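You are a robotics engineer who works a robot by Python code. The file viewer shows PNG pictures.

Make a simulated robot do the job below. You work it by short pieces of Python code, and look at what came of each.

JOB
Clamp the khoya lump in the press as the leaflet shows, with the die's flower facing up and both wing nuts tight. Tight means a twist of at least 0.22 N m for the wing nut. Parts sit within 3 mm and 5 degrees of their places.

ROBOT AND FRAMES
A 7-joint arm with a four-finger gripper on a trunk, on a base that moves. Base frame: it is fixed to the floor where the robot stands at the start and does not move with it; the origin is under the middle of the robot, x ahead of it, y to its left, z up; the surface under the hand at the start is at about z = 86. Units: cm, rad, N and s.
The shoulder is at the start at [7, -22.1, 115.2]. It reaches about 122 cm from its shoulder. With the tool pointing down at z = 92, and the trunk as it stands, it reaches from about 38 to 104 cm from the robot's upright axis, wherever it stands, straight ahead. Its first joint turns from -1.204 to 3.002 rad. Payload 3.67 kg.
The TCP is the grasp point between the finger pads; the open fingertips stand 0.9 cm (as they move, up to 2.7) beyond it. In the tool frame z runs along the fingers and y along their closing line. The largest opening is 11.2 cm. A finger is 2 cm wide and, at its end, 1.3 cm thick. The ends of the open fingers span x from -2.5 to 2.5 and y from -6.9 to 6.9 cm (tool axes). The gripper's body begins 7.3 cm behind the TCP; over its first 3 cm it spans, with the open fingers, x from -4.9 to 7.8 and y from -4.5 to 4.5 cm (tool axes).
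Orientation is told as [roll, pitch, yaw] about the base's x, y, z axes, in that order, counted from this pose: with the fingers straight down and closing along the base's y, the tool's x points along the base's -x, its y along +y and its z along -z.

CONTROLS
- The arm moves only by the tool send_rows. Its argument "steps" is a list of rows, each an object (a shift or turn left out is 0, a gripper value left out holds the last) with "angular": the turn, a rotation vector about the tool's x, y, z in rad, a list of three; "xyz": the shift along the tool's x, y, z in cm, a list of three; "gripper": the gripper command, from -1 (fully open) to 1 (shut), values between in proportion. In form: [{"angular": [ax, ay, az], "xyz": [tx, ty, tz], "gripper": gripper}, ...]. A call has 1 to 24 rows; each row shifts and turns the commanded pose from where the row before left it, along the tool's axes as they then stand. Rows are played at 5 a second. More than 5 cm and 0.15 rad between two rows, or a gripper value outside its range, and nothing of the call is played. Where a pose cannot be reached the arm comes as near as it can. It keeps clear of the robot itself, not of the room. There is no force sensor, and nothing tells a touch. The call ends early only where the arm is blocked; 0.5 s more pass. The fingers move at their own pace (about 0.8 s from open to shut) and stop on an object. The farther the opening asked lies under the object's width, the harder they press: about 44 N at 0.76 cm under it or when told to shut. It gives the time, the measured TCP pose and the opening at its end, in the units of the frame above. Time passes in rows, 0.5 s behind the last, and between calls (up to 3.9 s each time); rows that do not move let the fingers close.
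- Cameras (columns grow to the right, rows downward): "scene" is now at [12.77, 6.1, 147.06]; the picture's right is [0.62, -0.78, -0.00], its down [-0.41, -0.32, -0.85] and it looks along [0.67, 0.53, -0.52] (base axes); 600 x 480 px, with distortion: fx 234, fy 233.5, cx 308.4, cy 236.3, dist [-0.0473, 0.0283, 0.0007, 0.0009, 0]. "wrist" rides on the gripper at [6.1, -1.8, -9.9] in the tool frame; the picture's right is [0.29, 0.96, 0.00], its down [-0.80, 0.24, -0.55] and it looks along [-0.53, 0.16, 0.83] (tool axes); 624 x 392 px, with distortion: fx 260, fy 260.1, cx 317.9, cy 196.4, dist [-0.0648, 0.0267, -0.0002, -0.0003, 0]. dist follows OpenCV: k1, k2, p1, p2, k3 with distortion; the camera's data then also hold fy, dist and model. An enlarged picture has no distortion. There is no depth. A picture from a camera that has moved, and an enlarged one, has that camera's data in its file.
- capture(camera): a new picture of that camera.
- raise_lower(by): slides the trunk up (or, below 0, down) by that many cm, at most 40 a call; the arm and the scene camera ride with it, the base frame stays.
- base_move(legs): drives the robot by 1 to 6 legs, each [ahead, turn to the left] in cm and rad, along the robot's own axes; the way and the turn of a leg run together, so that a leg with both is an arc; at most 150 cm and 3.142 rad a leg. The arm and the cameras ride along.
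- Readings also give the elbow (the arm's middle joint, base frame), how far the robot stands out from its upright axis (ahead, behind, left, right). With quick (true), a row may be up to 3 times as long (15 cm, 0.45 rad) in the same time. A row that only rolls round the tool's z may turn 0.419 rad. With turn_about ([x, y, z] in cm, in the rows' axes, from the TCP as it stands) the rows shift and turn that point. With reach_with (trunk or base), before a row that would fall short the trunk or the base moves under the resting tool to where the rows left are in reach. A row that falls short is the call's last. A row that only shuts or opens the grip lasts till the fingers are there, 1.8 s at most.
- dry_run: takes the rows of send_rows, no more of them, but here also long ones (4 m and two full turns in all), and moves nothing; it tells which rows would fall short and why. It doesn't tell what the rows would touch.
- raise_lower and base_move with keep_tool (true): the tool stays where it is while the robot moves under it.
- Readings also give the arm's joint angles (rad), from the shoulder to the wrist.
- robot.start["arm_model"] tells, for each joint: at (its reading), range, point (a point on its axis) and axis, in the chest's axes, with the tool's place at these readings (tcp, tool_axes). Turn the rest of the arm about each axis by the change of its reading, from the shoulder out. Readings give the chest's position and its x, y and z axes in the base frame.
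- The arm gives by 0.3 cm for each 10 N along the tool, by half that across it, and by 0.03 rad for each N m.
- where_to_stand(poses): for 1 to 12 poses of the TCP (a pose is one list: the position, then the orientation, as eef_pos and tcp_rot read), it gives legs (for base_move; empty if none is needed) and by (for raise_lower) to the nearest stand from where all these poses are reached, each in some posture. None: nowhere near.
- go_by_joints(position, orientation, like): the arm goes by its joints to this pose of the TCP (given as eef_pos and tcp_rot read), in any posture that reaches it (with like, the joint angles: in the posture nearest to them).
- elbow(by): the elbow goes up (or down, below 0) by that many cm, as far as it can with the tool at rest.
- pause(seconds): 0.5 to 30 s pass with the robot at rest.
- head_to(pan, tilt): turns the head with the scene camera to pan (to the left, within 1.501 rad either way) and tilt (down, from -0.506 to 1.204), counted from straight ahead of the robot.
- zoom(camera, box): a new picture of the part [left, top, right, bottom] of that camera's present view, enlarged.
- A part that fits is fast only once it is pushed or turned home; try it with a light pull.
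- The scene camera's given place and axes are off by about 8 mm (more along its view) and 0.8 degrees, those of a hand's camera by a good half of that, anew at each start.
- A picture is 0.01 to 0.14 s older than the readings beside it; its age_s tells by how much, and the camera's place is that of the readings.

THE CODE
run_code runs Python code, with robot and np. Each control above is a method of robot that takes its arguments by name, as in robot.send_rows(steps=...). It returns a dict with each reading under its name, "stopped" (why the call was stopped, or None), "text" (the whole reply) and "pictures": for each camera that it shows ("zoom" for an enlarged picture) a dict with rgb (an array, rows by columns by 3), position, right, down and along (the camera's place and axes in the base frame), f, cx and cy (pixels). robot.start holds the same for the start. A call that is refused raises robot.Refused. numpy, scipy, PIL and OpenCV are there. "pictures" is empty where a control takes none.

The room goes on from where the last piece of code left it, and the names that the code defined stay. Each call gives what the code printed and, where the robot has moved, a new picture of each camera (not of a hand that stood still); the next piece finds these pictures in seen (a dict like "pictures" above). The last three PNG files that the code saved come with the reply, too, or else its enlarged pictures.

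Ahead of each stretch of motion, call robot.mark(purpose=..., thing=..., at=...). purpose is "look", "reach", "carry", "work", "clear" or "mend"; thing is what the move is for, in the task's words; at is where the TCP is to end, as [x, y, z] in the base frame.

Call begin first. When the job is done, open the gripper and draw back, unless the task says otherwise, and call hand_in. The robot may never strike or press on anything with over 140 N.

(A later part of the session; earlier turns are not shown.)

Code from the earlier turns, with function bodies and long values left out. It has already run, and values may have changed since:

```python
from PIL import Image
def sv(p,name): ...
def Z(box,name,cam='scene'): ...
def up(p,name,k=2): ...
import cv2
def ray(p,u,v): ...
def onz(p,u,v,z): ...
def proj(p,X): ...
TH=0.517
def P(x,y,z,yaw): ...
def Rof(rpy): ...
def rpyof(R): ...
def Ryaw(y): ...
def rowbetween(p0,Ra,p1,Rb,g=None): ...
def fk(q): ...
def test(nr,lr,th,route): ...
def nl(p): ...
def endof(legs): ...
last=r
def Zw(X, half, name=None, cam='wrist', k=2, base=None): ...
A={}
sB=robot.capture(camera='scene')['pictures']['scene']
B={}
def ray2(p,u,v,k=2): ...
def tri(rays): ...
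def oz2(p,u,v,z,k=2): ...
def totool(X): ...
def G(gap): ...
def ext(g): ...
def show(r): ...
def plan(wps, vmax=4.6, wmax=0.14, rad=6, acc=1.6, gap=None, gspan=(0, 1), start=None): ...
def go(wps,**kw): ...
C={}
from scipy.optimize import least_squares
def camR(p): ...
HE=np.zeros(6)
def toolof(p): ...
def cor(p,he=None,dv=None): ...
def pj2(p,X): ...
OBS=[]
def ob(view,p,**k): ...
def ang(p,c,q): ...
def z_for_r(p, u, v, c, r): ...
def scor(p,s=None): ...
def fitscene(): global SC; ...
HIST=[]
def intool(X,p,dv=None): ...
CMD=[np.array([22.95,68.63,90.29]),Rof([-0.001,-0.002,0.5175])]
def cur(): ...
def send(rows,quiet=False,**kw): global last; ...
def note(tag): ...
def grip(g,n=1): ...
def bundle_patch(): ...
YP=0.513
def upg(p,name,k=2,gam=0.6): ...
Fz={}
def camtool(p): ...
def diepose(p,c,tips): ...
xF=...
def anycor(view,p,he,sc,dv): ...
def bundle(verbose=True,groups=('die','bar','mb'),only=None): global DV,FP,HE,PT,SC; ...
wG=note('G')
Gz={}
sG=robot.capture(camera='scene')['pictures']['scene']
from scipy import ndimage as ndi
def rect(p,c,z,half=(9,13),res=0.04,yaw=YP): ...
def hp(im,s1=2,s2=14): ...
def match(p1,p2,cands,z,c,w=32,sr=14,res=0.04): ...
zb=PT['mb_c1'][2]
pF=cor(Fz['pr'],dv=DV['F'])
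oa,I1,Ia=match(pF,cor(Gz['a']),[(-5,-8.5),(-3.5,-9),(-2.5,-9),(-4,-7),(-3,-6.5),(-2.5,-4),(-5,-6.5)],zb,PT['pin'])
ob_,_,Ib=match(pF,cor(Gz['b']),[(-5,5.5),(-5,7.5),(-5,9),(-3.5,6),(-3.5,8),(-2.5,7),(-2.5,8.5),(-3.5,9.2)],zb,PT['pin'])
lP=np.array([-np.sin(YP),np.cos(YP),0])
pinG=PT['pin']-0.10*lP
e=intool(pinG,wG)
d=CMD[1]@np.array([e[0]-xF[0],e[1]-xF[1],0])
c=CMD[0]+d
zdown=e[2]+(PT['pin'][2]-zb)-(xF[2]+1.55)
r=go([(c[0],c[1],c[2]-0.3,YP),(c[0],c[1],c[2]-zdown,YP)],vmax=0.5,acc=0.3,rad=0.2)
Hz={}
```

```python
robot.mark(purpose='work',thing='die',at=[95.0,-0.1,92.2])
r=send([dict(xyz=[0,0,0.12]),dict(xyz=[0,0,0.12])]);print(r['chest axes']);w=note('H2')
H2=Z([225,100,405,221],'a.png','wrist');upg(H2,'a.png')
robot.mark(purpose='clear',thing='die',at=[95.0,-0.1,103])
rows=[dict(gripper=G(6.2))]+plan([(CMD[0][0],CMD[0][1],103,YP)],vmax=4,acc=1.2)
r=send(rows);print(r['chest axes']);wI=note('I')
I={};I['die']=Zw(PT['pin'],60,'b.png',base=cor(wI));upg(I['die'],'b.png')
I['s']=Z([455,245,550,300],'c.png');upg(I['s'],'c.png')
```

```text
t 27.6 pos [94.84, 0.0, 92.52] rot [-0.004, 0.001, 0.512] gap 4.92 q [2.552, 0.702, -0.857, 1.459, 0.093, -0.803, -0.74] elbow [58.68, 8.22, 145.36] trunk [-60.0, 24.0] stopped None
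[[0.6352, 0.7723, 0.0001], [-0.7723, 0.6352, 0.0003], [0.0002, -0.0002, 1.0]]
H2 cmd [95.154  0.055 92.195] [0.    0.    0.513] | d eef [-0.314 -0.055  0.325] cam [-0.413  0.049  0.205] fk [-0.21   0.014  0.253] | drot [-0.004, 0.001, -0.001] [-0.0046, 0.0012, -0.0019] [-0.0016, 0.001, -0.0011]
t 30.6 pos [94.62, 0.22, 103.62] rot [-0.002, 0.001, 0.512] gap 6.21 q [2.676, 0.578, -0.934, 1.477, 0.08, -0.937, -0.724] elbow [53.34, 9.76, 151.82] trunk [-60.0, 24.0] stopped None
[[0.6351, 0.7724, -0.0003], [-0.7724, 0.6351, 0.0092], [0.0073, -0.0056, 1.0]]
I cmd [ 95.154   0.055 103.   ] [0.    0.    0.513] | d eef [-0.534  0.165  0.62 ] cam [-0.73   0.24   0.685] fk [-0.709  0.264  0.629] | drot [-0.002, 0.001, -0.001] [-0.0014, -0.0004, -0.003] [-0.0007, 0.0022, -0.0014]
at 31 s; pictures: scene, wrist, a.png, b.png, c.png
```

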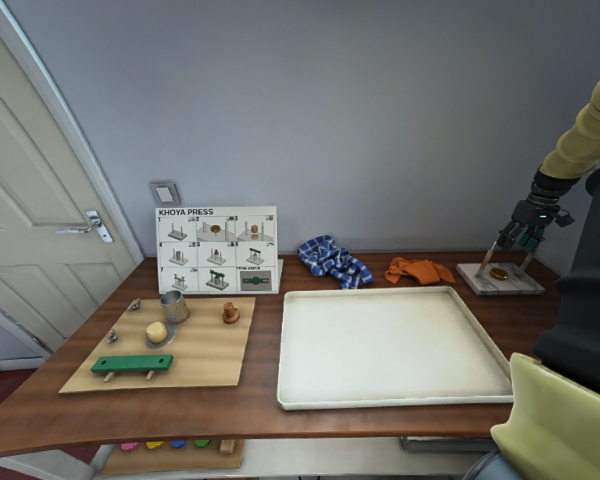

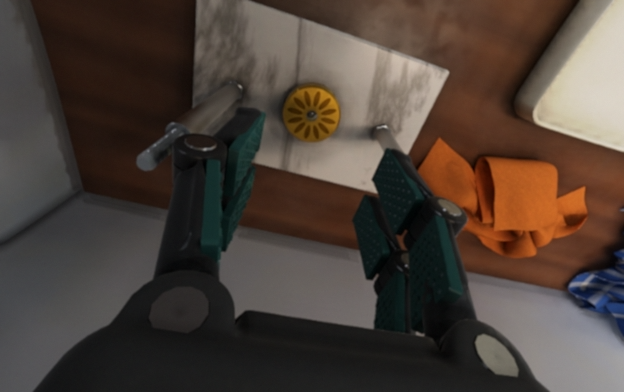

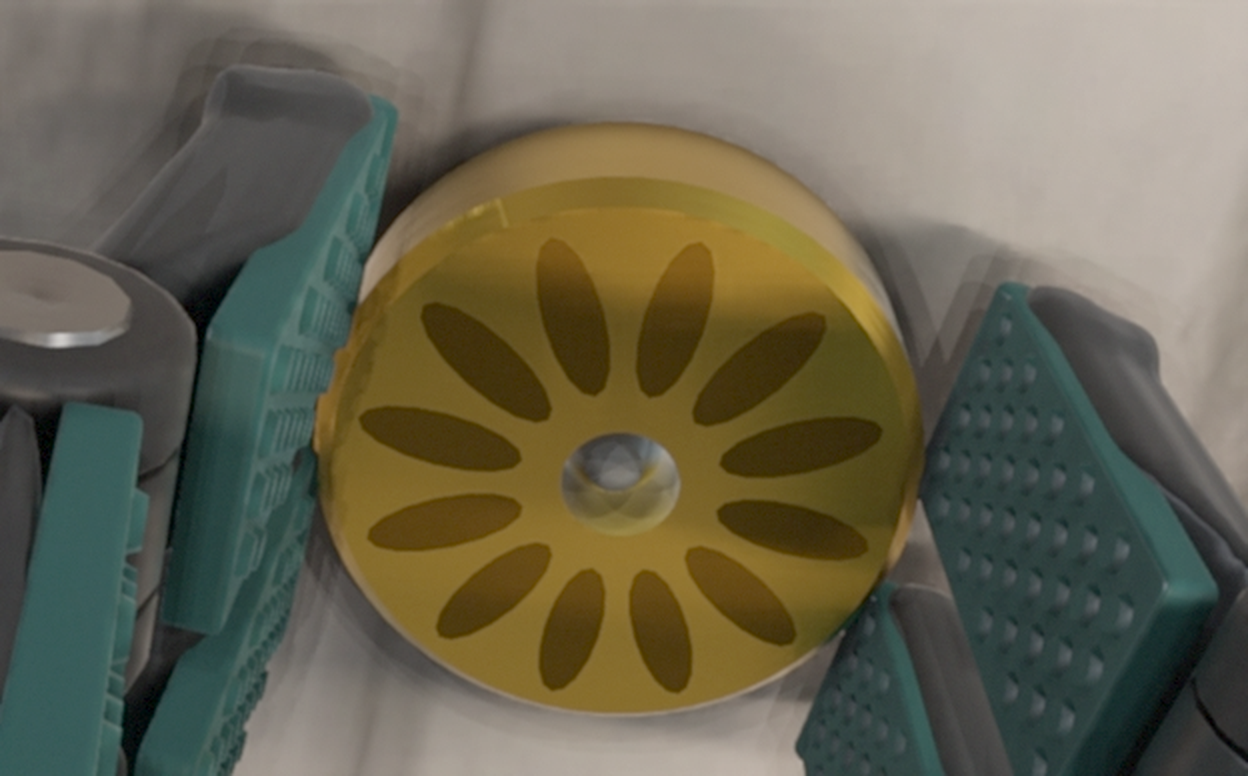

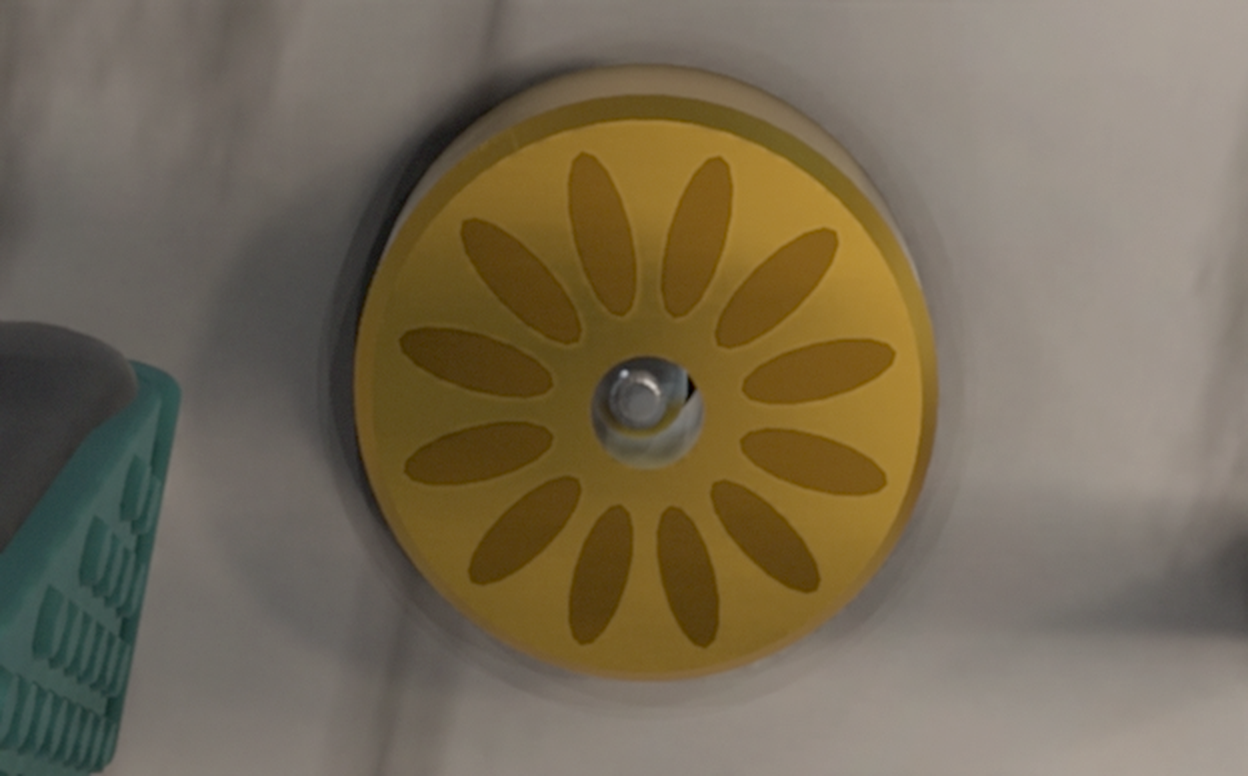

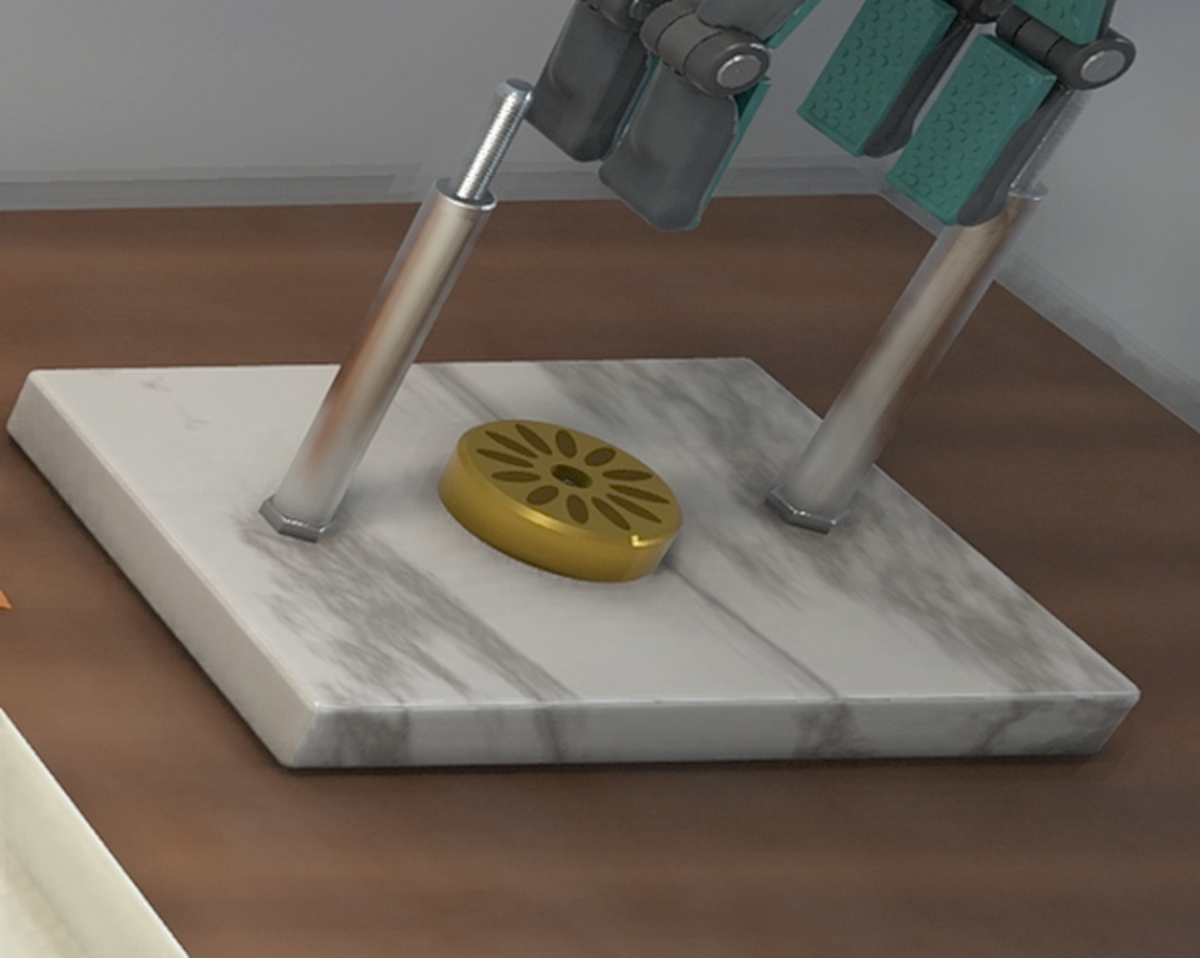

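```python
w=note('I2')
print(last['robot x, y, heading'])
rb=np.array(last['robot x, y, heading'])
def test2(legs,route,p0=None):
    x,y,h=endof(legs);c0,s0=np.cos(rb[2]),np.sin(rb[2]);o=rb[:2]+np.array([c0*x-s0*y,s0*x+c0*y]);c,s=np.cos(-h),np.sin(-h)
    p,R=CMD[0].copy(),CMD[1].copy();rows=[]
    for X,Y,z,yaw in route:
        d=np.array([X,Y])-o;q=np.array([rb[0]+c*d[0]-s*d[1],rb[1]+s*d[0]+c*d[1],z]);Rn=Ryaw(yaw-h)
        rows.append(rowbetween(p,R,q,Rn));p,R=q,Rn
    return robot.dry_run(steps=rows)['text']
pre=[(60,40,110,TH)]
rt=dict(sleeve=pre+[(29.5,90,108,TH),(29.5,90,93,TH)],bar=pre+[(13.7,83.3,104,TH+1.57),(13.7,83.3,90,TH+1.57)],bar2=pre+[(13.7,83.3,104,TH-1.57),(13.7,83.3,90,TH-1.57)],n2=pre+[(14.85,97,104,TH+0.5),(14.85,97,90,TH+0.5)],n1=pre+[(24.5,103.5,104,TH),(24.5,103.5,90,TH)],pl=pre+[(37,73,104,TH),(37,73,92,TH)],post=[(98.5,-6.2,114,TH),(98.5,-6.2,105,TH),(91.3,6.3,105,TH)])
for legs in ([[3,-0.32]],[[3,-0.45]]):
    for k,v in rt.items(): print(legs,k,test2(legs,v))
```

```text
I2 cmd [ 95.154   0.055 103.   ] [0.    0.    0.513] | d eef [-0.534  0.165  0.62 ] cam [-0.73   0.24   0.685] fk [-0.709  0.264  0.629] | drot [-0.002, 0.001, -0.001] [-0.0014, -0.0004, -0.003] [-0.0007, 0.0022, -0.0014]
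[-5.14, 21.92, 0.884]
[[3, -0.32]] sleeve every row is in reach
[[3, -0.32]] bar every row is in reach
[[3, -0.32]] bar2 would fall short: row 2, 3 (row 2: the arm would meet the robot's body; short by 28.2 cm and 0.698 rad; another posture of the arm reaches the last pose; with reach_with the robot looks for a place from which the rows are in reach)
[[3, -0.32]] n2 would fall short: row 2, 3 (row 2: the arm would meet the robot's body; short by 9.7 cm and 0.07 rad; no clear posture reaches the last pose from here; it does with the tool turned by [0.07, 0.262, 0.0] rad about the base axes; with reach_with the robot looks for a place from which the rows are in reach)
[[3, -0.32]] n1 would fall short: row 2, 3 (row 2: the arm would meet the robot's body; short by 10.9 cm and 0.0 rad; no clear posture reaches the last pose from here; it does with the tool turned by [0.175, 0.192, 0.0] rad about the base axes; with reach_with the robot looks for a place from which the rows are in reach)
[[3, -0.32]] pl every row is in reach
[[3, -0.32]] post every row is in reach
[[3, -0.45]] sleeve would fall short: row 2 (row 2: the arm would meet the robot's body; short by 12.2 cm and 0.0 rad; another posture of the arm reaches the last pose; with reach_with the robot looks for a place from which the rows are in reach)
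[[3, -0.45]] bar would fall short: row 2 (row 2: the arm would meet the robot's body; short by 19.5 cm and 0.489 rad; another posture of the arm reaches the last pose; with reach_with the robot looks for a place from which the rows are in reach)
[[3, -0.45]] bar2 would fall short: row 2, 3 (row 2: the arm would meet the robot's body; short by 30.6 cm and 0.768 rad; another posture of the arm reaches the last pose; with reach_with the robot looks for a place from which the rows are in reach)
[[3, -0.45]] n2 would fall short: row 2, 3 (row 2: the arm would meet the robot's body; short by 31.6 cm and 0.209 rad; no clear posture reaches the last pose from here; it does with the tool turned by [0.401, 0.332, 0.0] rad about the base axes; with reach_with the robot looks for a place from which the rows are in reach)
[[3, -0.45]] n1 would fall short: row 2, 3 (row 2: the arm would meet the robot's body; short by 20.7 cm and 0.0 rad; no clear posture reaches the last pose from here; with reach_with the robot looks for a place from which the rows are in reach)
[[3, -0.45]] pl every row is in reach
[[3, -0.45]] post every row is in reach
at 31 s; pictures: scene, wrist
```

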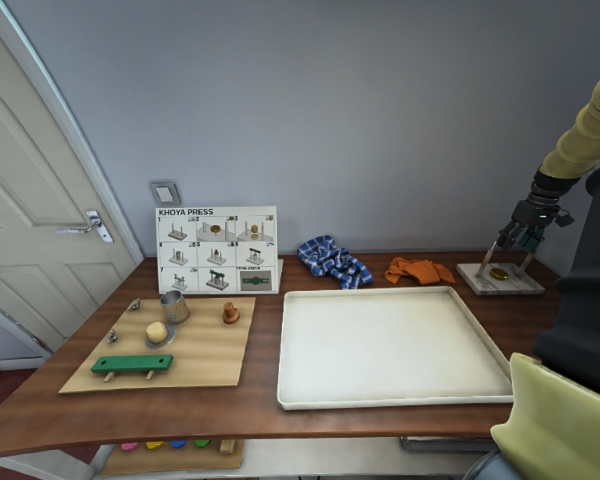

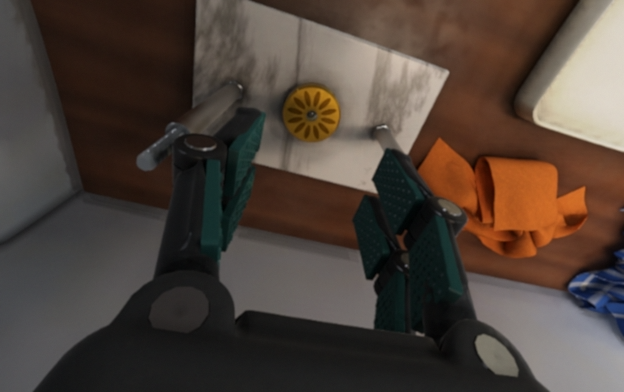

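```python
I['pr']=Z([130,0,460,207],'a.png','wrist');upg(I['pr'],'a.png')
I['st']=Z([128,110,228,173],'b.png','wrist');upg(I['st'],'b.png')
def cv(view,p): return anycor(view,p,HE,SC,DV.get(view,np.zeros(6)))
def T(*a): return tri([ray2(cv(v,p),u,w) for v,p,u,w in a])
up(A['pl'],'c.png')
print('lump',T(('A',A['rest'],613,137),('sB',B['l'],724,408)))
print('sleeve',T(('A',A['rest'],325,391),('sB',B['l'],895,108)))
print('n1',T(('A',A['rest'],718,661),('sB',B['l'],528,186)))
print('plunger',T(('C',C['pl'],574,635),('sB',B['r'],853,160)))
pA=cv('A',A['rest'])
L=T(('A',A['rest'],613,137),('sB',B['l'],724,408))[0]
a,b=oz2(pA,509,120,L[2]-0.7),oz2(pA,712,125,L[2]-0.7);print('lump width',np.linalg.norm(a-b),(a+b)/2)
S=T(('A',A['rest'],325,391),('sB',B['l'],895,108))[0]
print('sleeve out/in',np.linalg.norm(oz2(pA,190,390,S[2])-oz2(pA,460,395,S[2])),np.linalg.norm(oz2(pA,203,390,S[2])-oz2(pA,446,395,S[2])))
print('plate',[oz2(pA,u,v,87.7) for u,v in [(420,80),(749,70),(585,238)]])
print('lump bottom',z_for_r(cv('sB',B['l']),770,556,L,1.9))
```

```text
lump (array([21.636, 85.743, 91.59 ]), [0.0275648500176075, 0.027564850017602775])
sleeve (array([29.234, 87.173, 95.579]), [0.009496698690036196, 0.009496698690047491])
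n1 (array([ 24.452, 102.953,  88.24 ]), [0.01805489071789298, 0.018054890717899497])
plunger (array([36.971, 72.637, 92.363]), [0.018402860722548497, 0.018402860722550863])
lump width 4.613806062436719 [21.633 85.657 90.89 ]
sleeve out/in 5.8948970214051855 5.30518879789868
plate [array([25.671, 84.04 , 87.7  ]), array([18.284, 86.905, 87.7  ]), array([23.444, 89.405, 87.7  ])]
lump bottom [np.float64(87.33020707823644), np.float64(83.71663922719199)]
at 31 s; pictures: a.png, b.png, c.png
```

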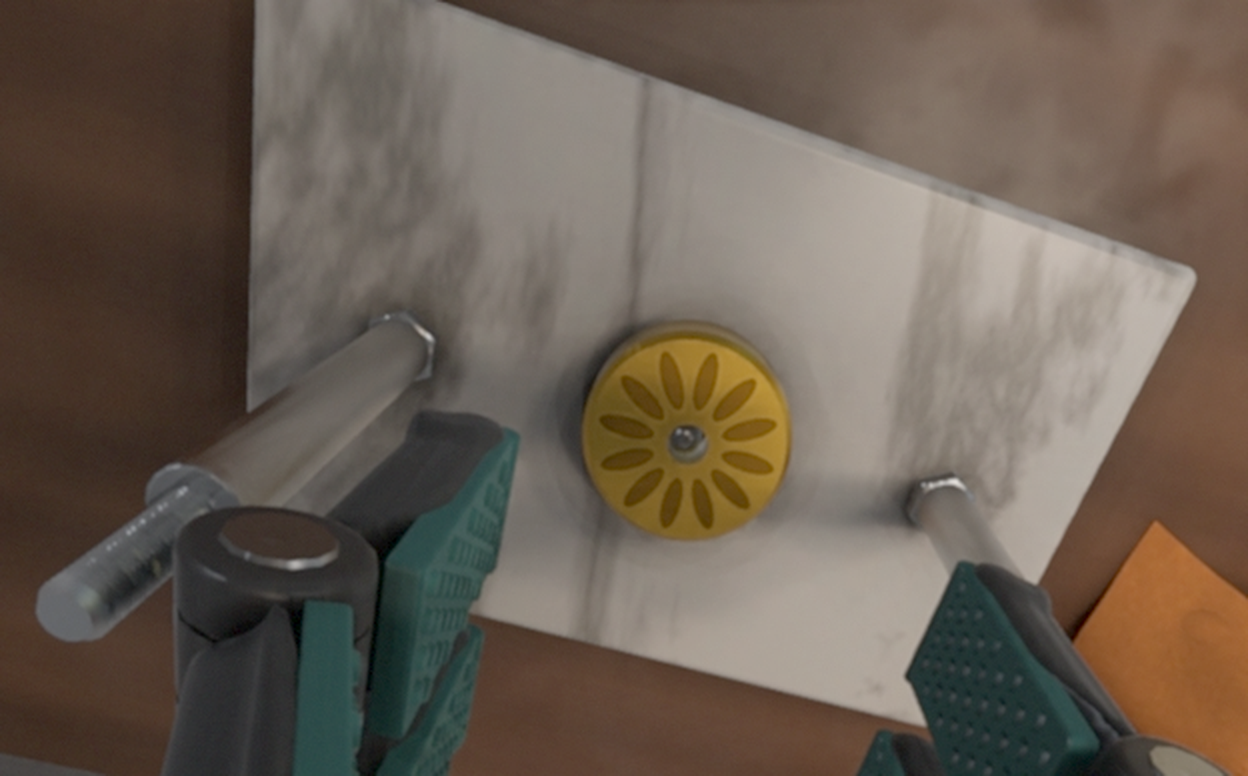

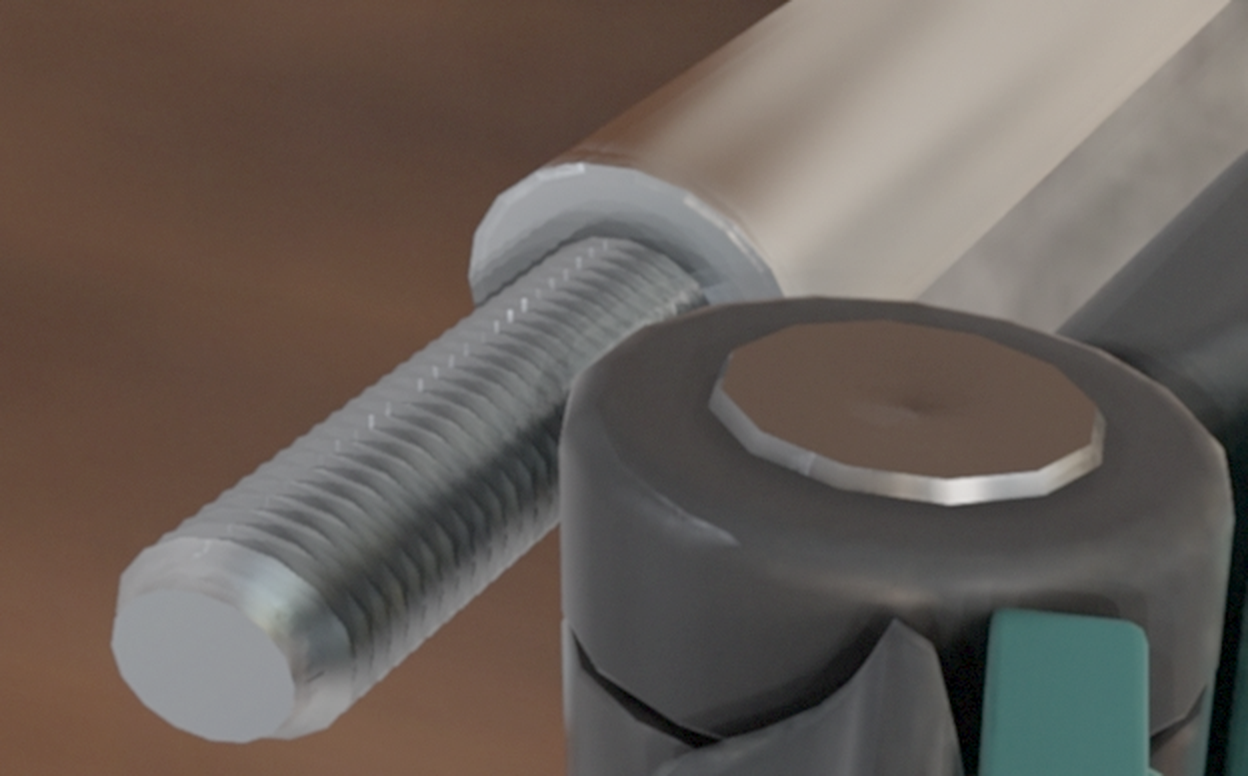

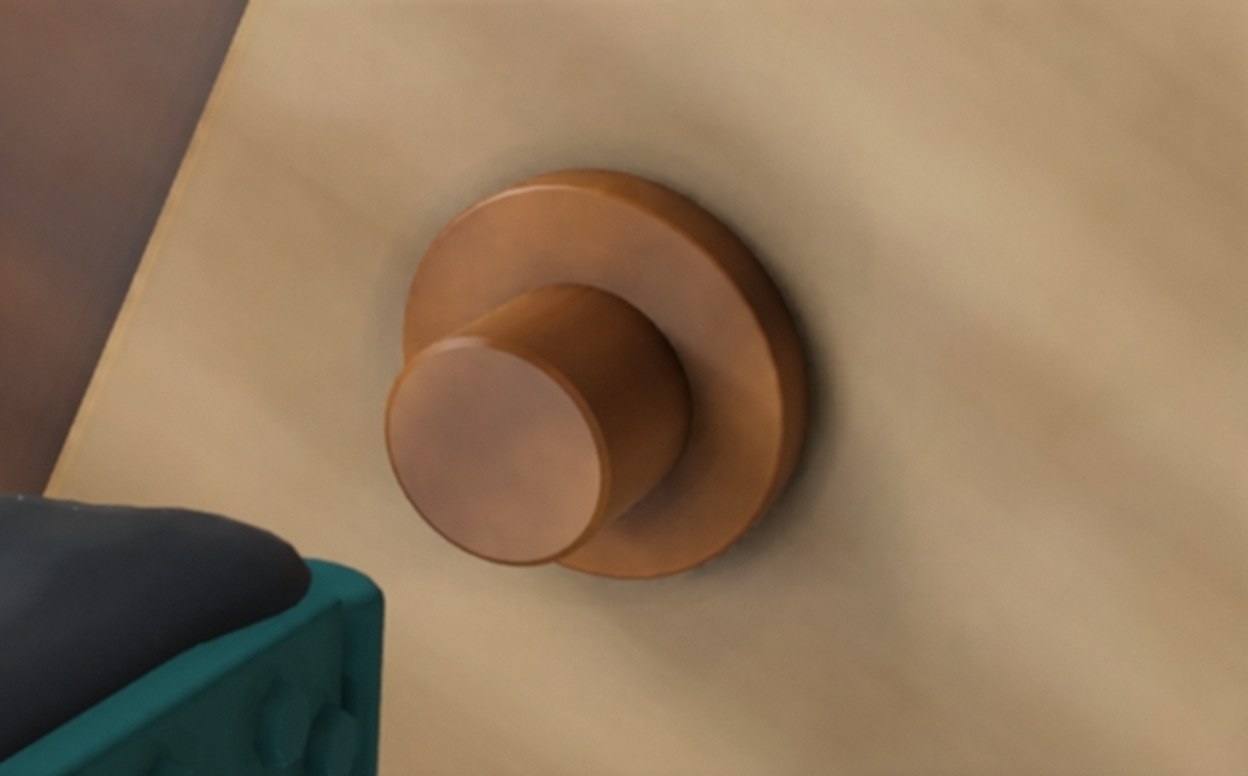

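```python
ob('I',I['die'],pin=(636,398));ob('I',I['st'],st2=(203,666));ob('I',I['pr'],mb_c1=(1194,275))
def anchor():
    h=HIST[-1];CMD[0]=(h['eef']+h['cam']+h['fk'])/3
anchor()
robot.mark(purpose='reach',thing='khoya lump',at=[21.63,85.7,91])
rows=plan([(CMD[0][0],CMD[0][1],111.5,YP),(55,45,109,TH),(21.63,85.7,104,TH),(21.63,85.7,100,TH)],rad=4,vmax=4.9,gap=6.8)
print(len(rows));r=send(rows);print(r['chest axes']);wJ=note('J')
J={};J['l']=Zw(L,80,'a.png',base=cor(wJ));J['s']=Zw(S,110,'b.png',base=cor(wJ))
```

```text
27
t 36.7 pos [26.31, 80.38, 104.0] rot [0.002, 0.002, 0.517] gap 6.71 q [2.601, -0.211, 0.531, 1.772, -0.141, -0.808, 1.021] elbow [24.71, 43.61, 156.78] trunk [-60.0, 24.0] stopped None
t 37.8 pos [22.29, 85.39, 99.47] rot [0.002, 0.002, 0.516] gap 6.71 q [2.47, -0.258, 0.6, 1.66, -0.257, -0.808, 1.169] elbow [25.96, 48.54, 152.22] trunk [-60.0, 24.0] stopped None
[[0.6351, 0.7725, 0.0001], [-0.7725, 0.6351, 0.0004], [0.0003, -0.0003, 1.0]]
J cmd [ 21.63  85.7  100.  ] [0.    0.    0.517] | d eef [ 0.66 -0.31 -0.53] cam [ 0.654 -0.22  -0.62 ] fk [ 0.721 -0.235 -0.438] | drot [0.002, 0.002, -0.001] [0.0023, 0.0031, 0.0001] [0.0009, 0.0028, -0.0007]
at 38 s; pictures: scene, wrist, a.png, b.png
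```

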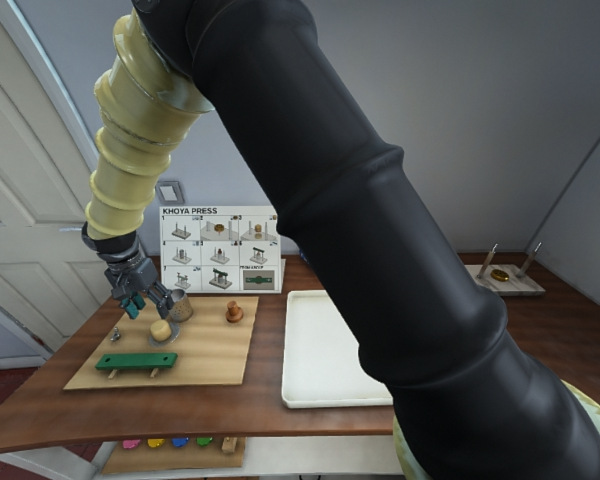

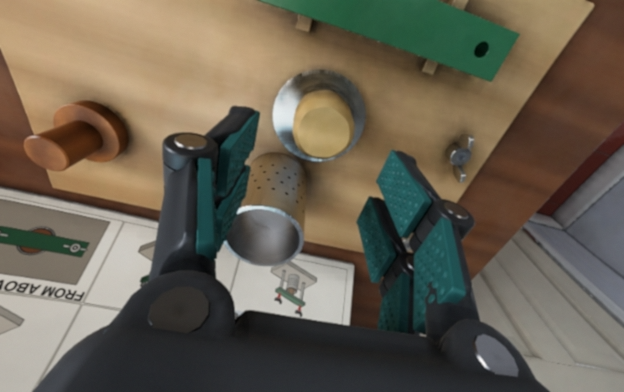

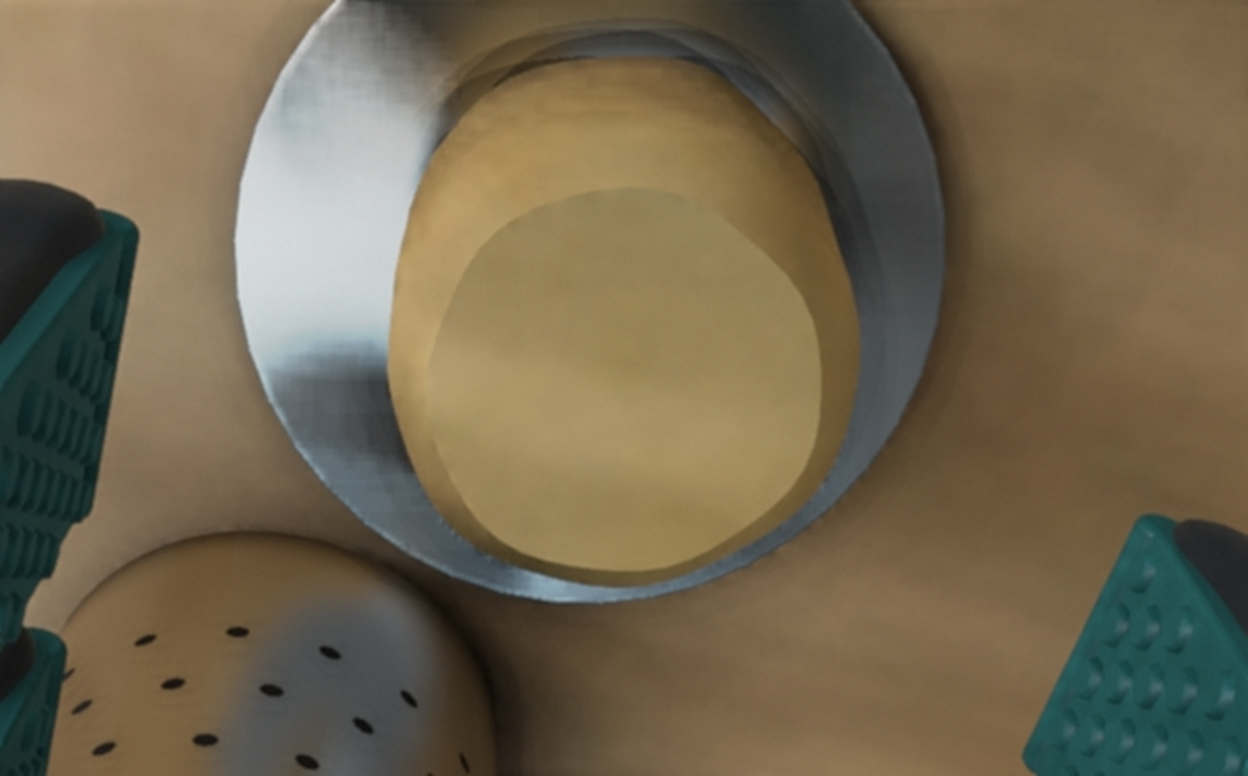

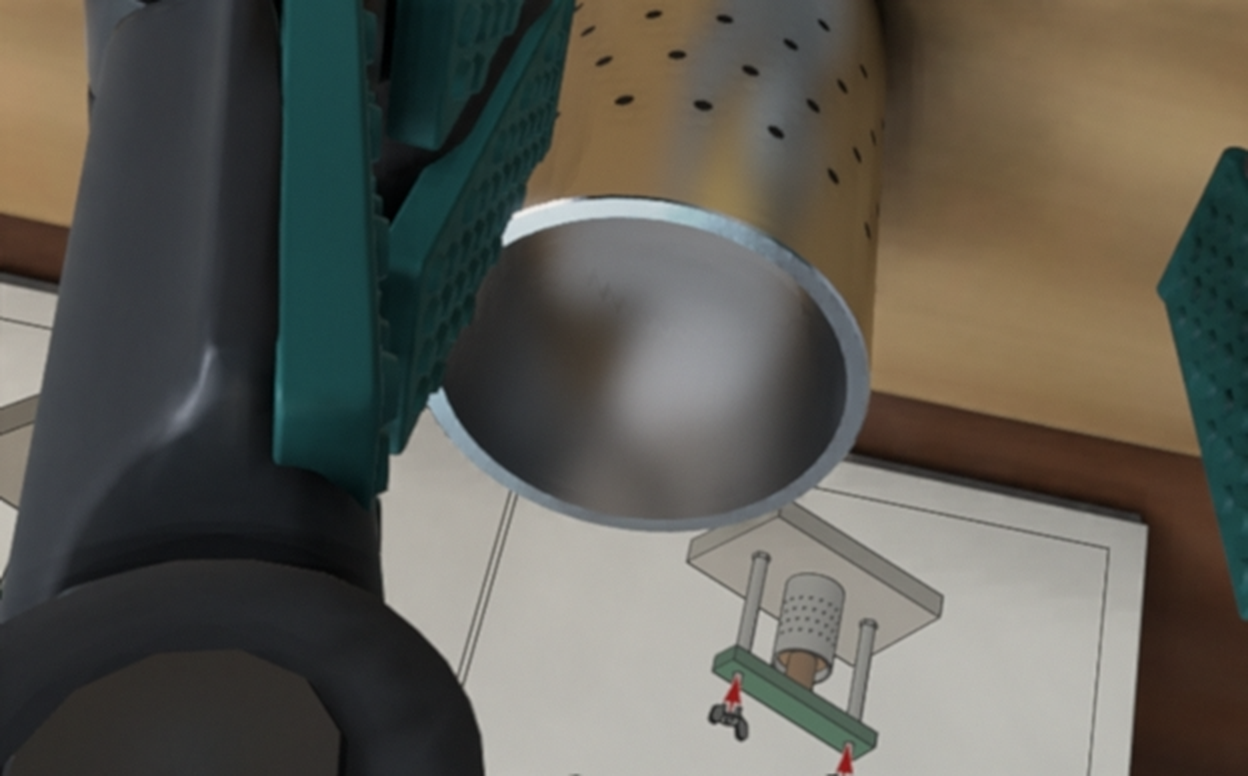

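```python
CMD[0]=CMD[0]+np.array([0.67,-0.24,-0.58])
OBS[:]=[o for o in OBS if o[0]!='I']
J['bar']=Z([400,0,560,100],'a.png','wrist');up(J['bar'],'a.png')
J['n2']=Z([410,125,510,188],'b.png','wrist');up(J['n2'],'b.png')
J['pl']=Z([10,90,150,178],'c.png','wrist');up(J['pl'],'c.png')
def circ(p,pts,z,r=None):
    X=np.array([oz2(p,u,v,z)[:2] for u,v in pts])
    s=least_squares(lambda x:np.linalg.norm(X-x[:2],axis=1)-(x[2] if r is None else r),np.r_[X.mean(0),2.])
    return s.x,np.std(s.fun)
ltop=[(630,187),(690,197),(770,255),(812,320),(821,400),(805,470),(750,530),(680,563),(610,571),(530,556),(470,510),(432,430),(435,350),(470,262),(540,207)]
for z in (91.4,91.6,91.8): print(z,circ(cor(J['l']),ltop,z))
print(circ(cv('A',A['rest']),[(613,57),(660,70),(695,120),(690,170),(650,208),(600,216),(550,195),(530,150),(540,100),(570,68)],91.6))
sin_=[(640,217),(560,224),(506,246),(720,233),(800,280),(846,370),(830,440),(770,497),(680,519),(580,510),(490,462),(445,393)]
for z in (95.4,95.6,95.8): print(z,circ(cor(J['s']),sin_,z))
print(circ(cv('A',A['rest']),[(203,390),(446,395),(325,287),(325,497),(240,313),(412,320),(240,466),(410,468)],95.6))
```

```text
91.4 (array([21.655, 85.802,  1.867]), np.float64(0.02828609476401786))
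91.6 (array([21.609, 85.744,  1.847]), np.float64(0.02797028123312144))
91.8 (array([21.564, 85.686,  1.826]), np.float64(0.02765446770222539))
(array([21.686, 85.778,  1.876]), np.float64(0.02686773963880277))
95.4 (array([29.291, 87.327,  2.688]), np.float64(0.02806976710878428))
95.6 (array([29.123, 87.23 ,  2.65 ]), np.float64(0.027666267645013638))
95.8 (array([28.955, 87.134,  2.611]), np.float64(0.027262768181245442))
(array([29.275, 87.258,  2.622]), np.float64(0.028459630665795956))
at 38 s; pictures: a.png, b.png, c.png
```

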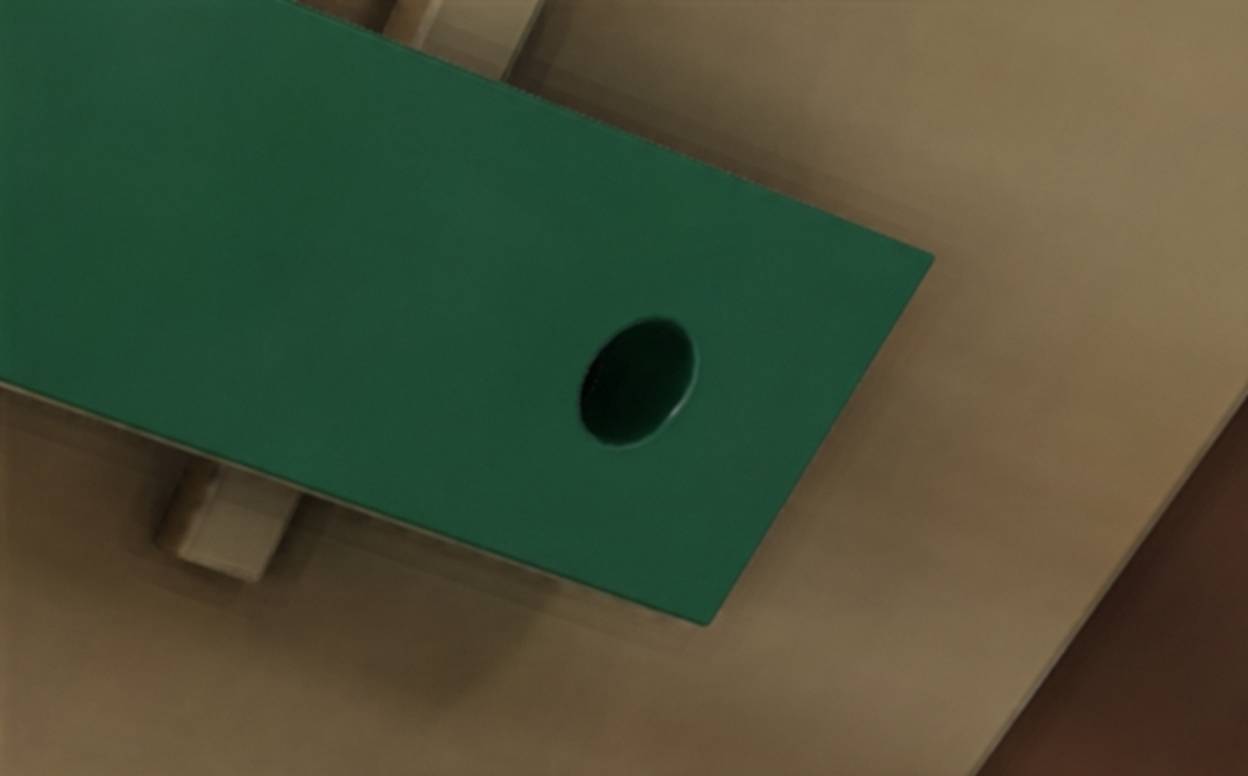

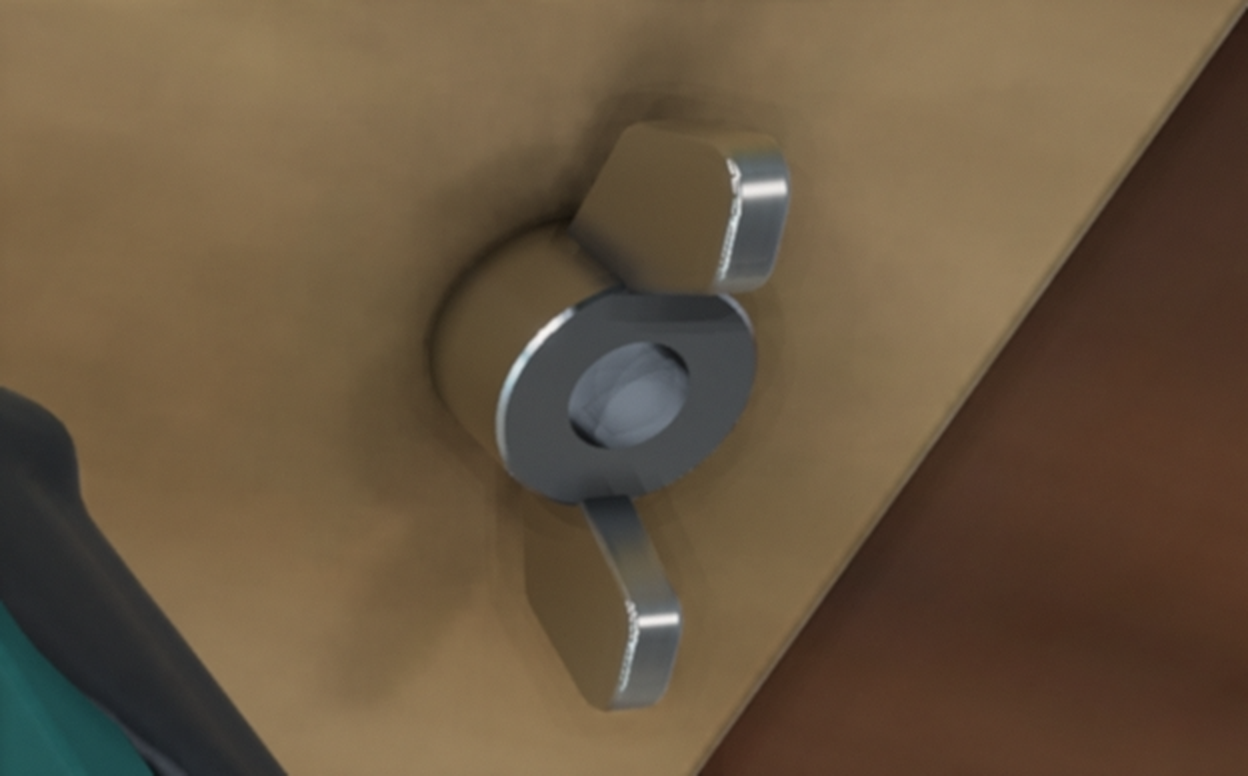

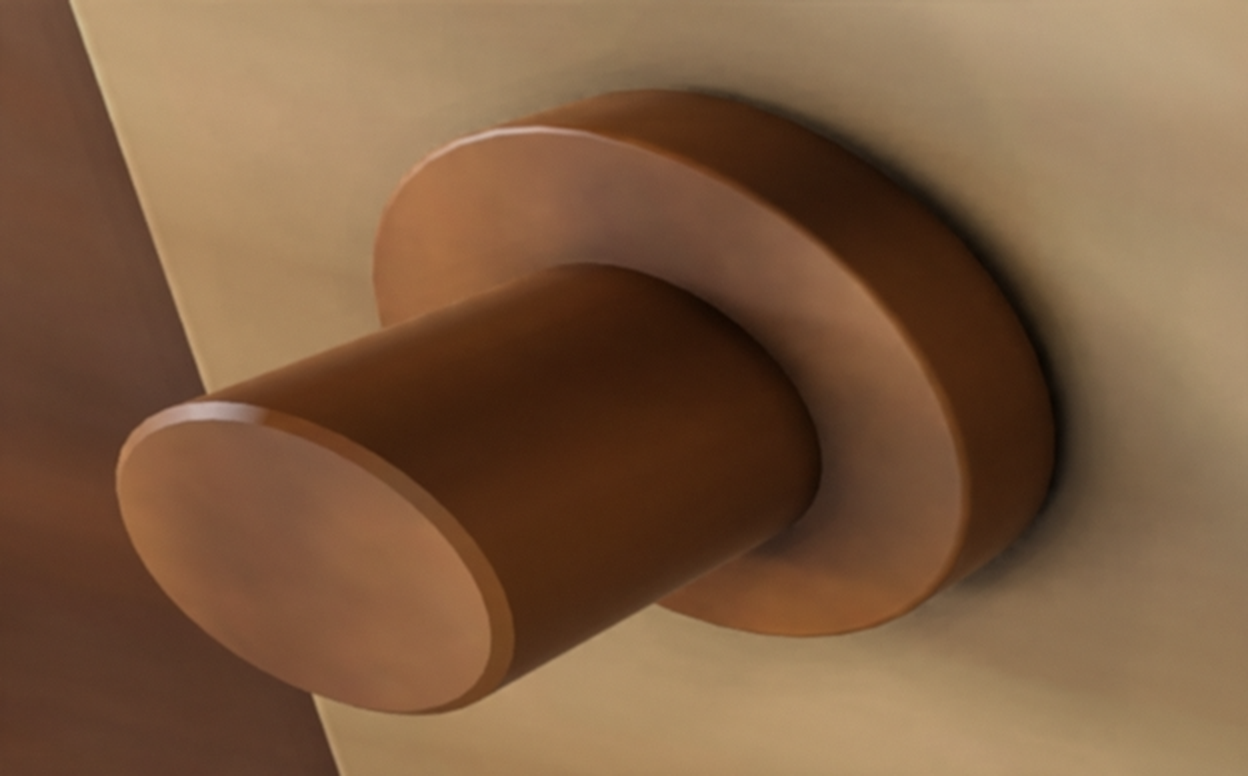

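```python
ob('J',J['bar'],bar_h2=(638,382),bar_c3=(936,257),bar_c4=(708,627));ob('J',J['n2'],n2=(629,395));ob('J',J['pl'],plg=(305,565));ob('C',C['pl'],plg=(574,637));ob('A',A['pl'],plg=(495,454));ob('sB',B['r'],plg=(853,160))
bundle(only=('bar_h','n2','plg','pin','st','sh'))
lc=circ(cv('J',J['l']),ltop,91.5)[0];print(lc)
r=go([(lc[0],lc[1],96,TH),(lc[0],lc[1],91.0,TH)],vmax=3,acc=1.0,rad=2,gap=6.0)
r=send([dict(gripper=G(4.2)),dict()])
wK=note('K');K={};K['l']=Z([225,100,405,250],'a.png','wrist');up(K['l'],'a.png')
K['s']=Zw(L,40,'b.png',cam='scene')
```

```text
HE [0.4398, -0.0595, -0.0007, -0.0097, -0.002, 0.0013] sd [0.0549, 0.0403, 0.1066, 0.0019, 0.0024, 0.002] SC [ 0.884  0.3    0.3   -0.013 -0.01   0.001]
rms 0.47006420743161176 bad [('sF', 'st2', [2.1, -0.4])]
bar_h1 [17.339 77.061 89.355] [0.063 0.07  0.131]
bar_h2 [10.064 89.525 89.352] [0.078 0.086 0.132]
n2 [14.823 96.959 88.193] [0.083 0.124 0.158]
pin [94.864  0.05  89.799] [0.116 0.092 0.17 ]
plg [36.943 72.622 92.372] [0.076 0.066 0.129]
sh2 [ 98.452  -6.223 100.174] [0.11  0.091 0.145]
st2 [ 98.458  -6.213 103.577] [0.109 0.089 0.138]
{'A': [-0.0, 0.0, 0.02], 'C': [-0.05, 0.02, -0.06], 'D': [0.02, -0.05, 0.02], 'F': [-0.01, -0.0, -0.01], 'J': [0.04, 0.03, 0.03], 'sB': [-0.01, -0.01, -0.02], 'sF': [0.01, 0.0, 0.01]}
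[21.682 85.81   1.86 ]
5 rows
t 39.4 pos [21.74, 85.86, 91.16] rot [-0.001, 0.0, 0.519] gap 6.53 q [2.34, -0.281, 0.595, 1.658, -0.382, -0.71, 1.271] elbow [27.71, 52.47, 147.25] trunk [-60.0, 24.0] stopped None
t 40.2 pos [21.7, 85.9, 91.08] rot [-0.001, 0.001, 0.519] gap 4.49 q [2.34, -0.279, 0.595, 1.658, -0.382, -0.712, 1.269] elbow [27.78, 52.42, 147.39] trunk [-60.0, 24.0] stopped None
K cmd [21.682 85.81  91.   ] [0.    0.    0.517] | d eef [0.018 0.09  0.08 ] cam [0.034 0.164 0.125] fk [0.065 0.148 0.083] | drot [-0.001, 0.001, 0.002] [-0.0017, -0.0006, -0.0] [-0.0013, 0.0013, 0.0001]
at 40 s; pictures: scene, wrist, a.png, b.png
```

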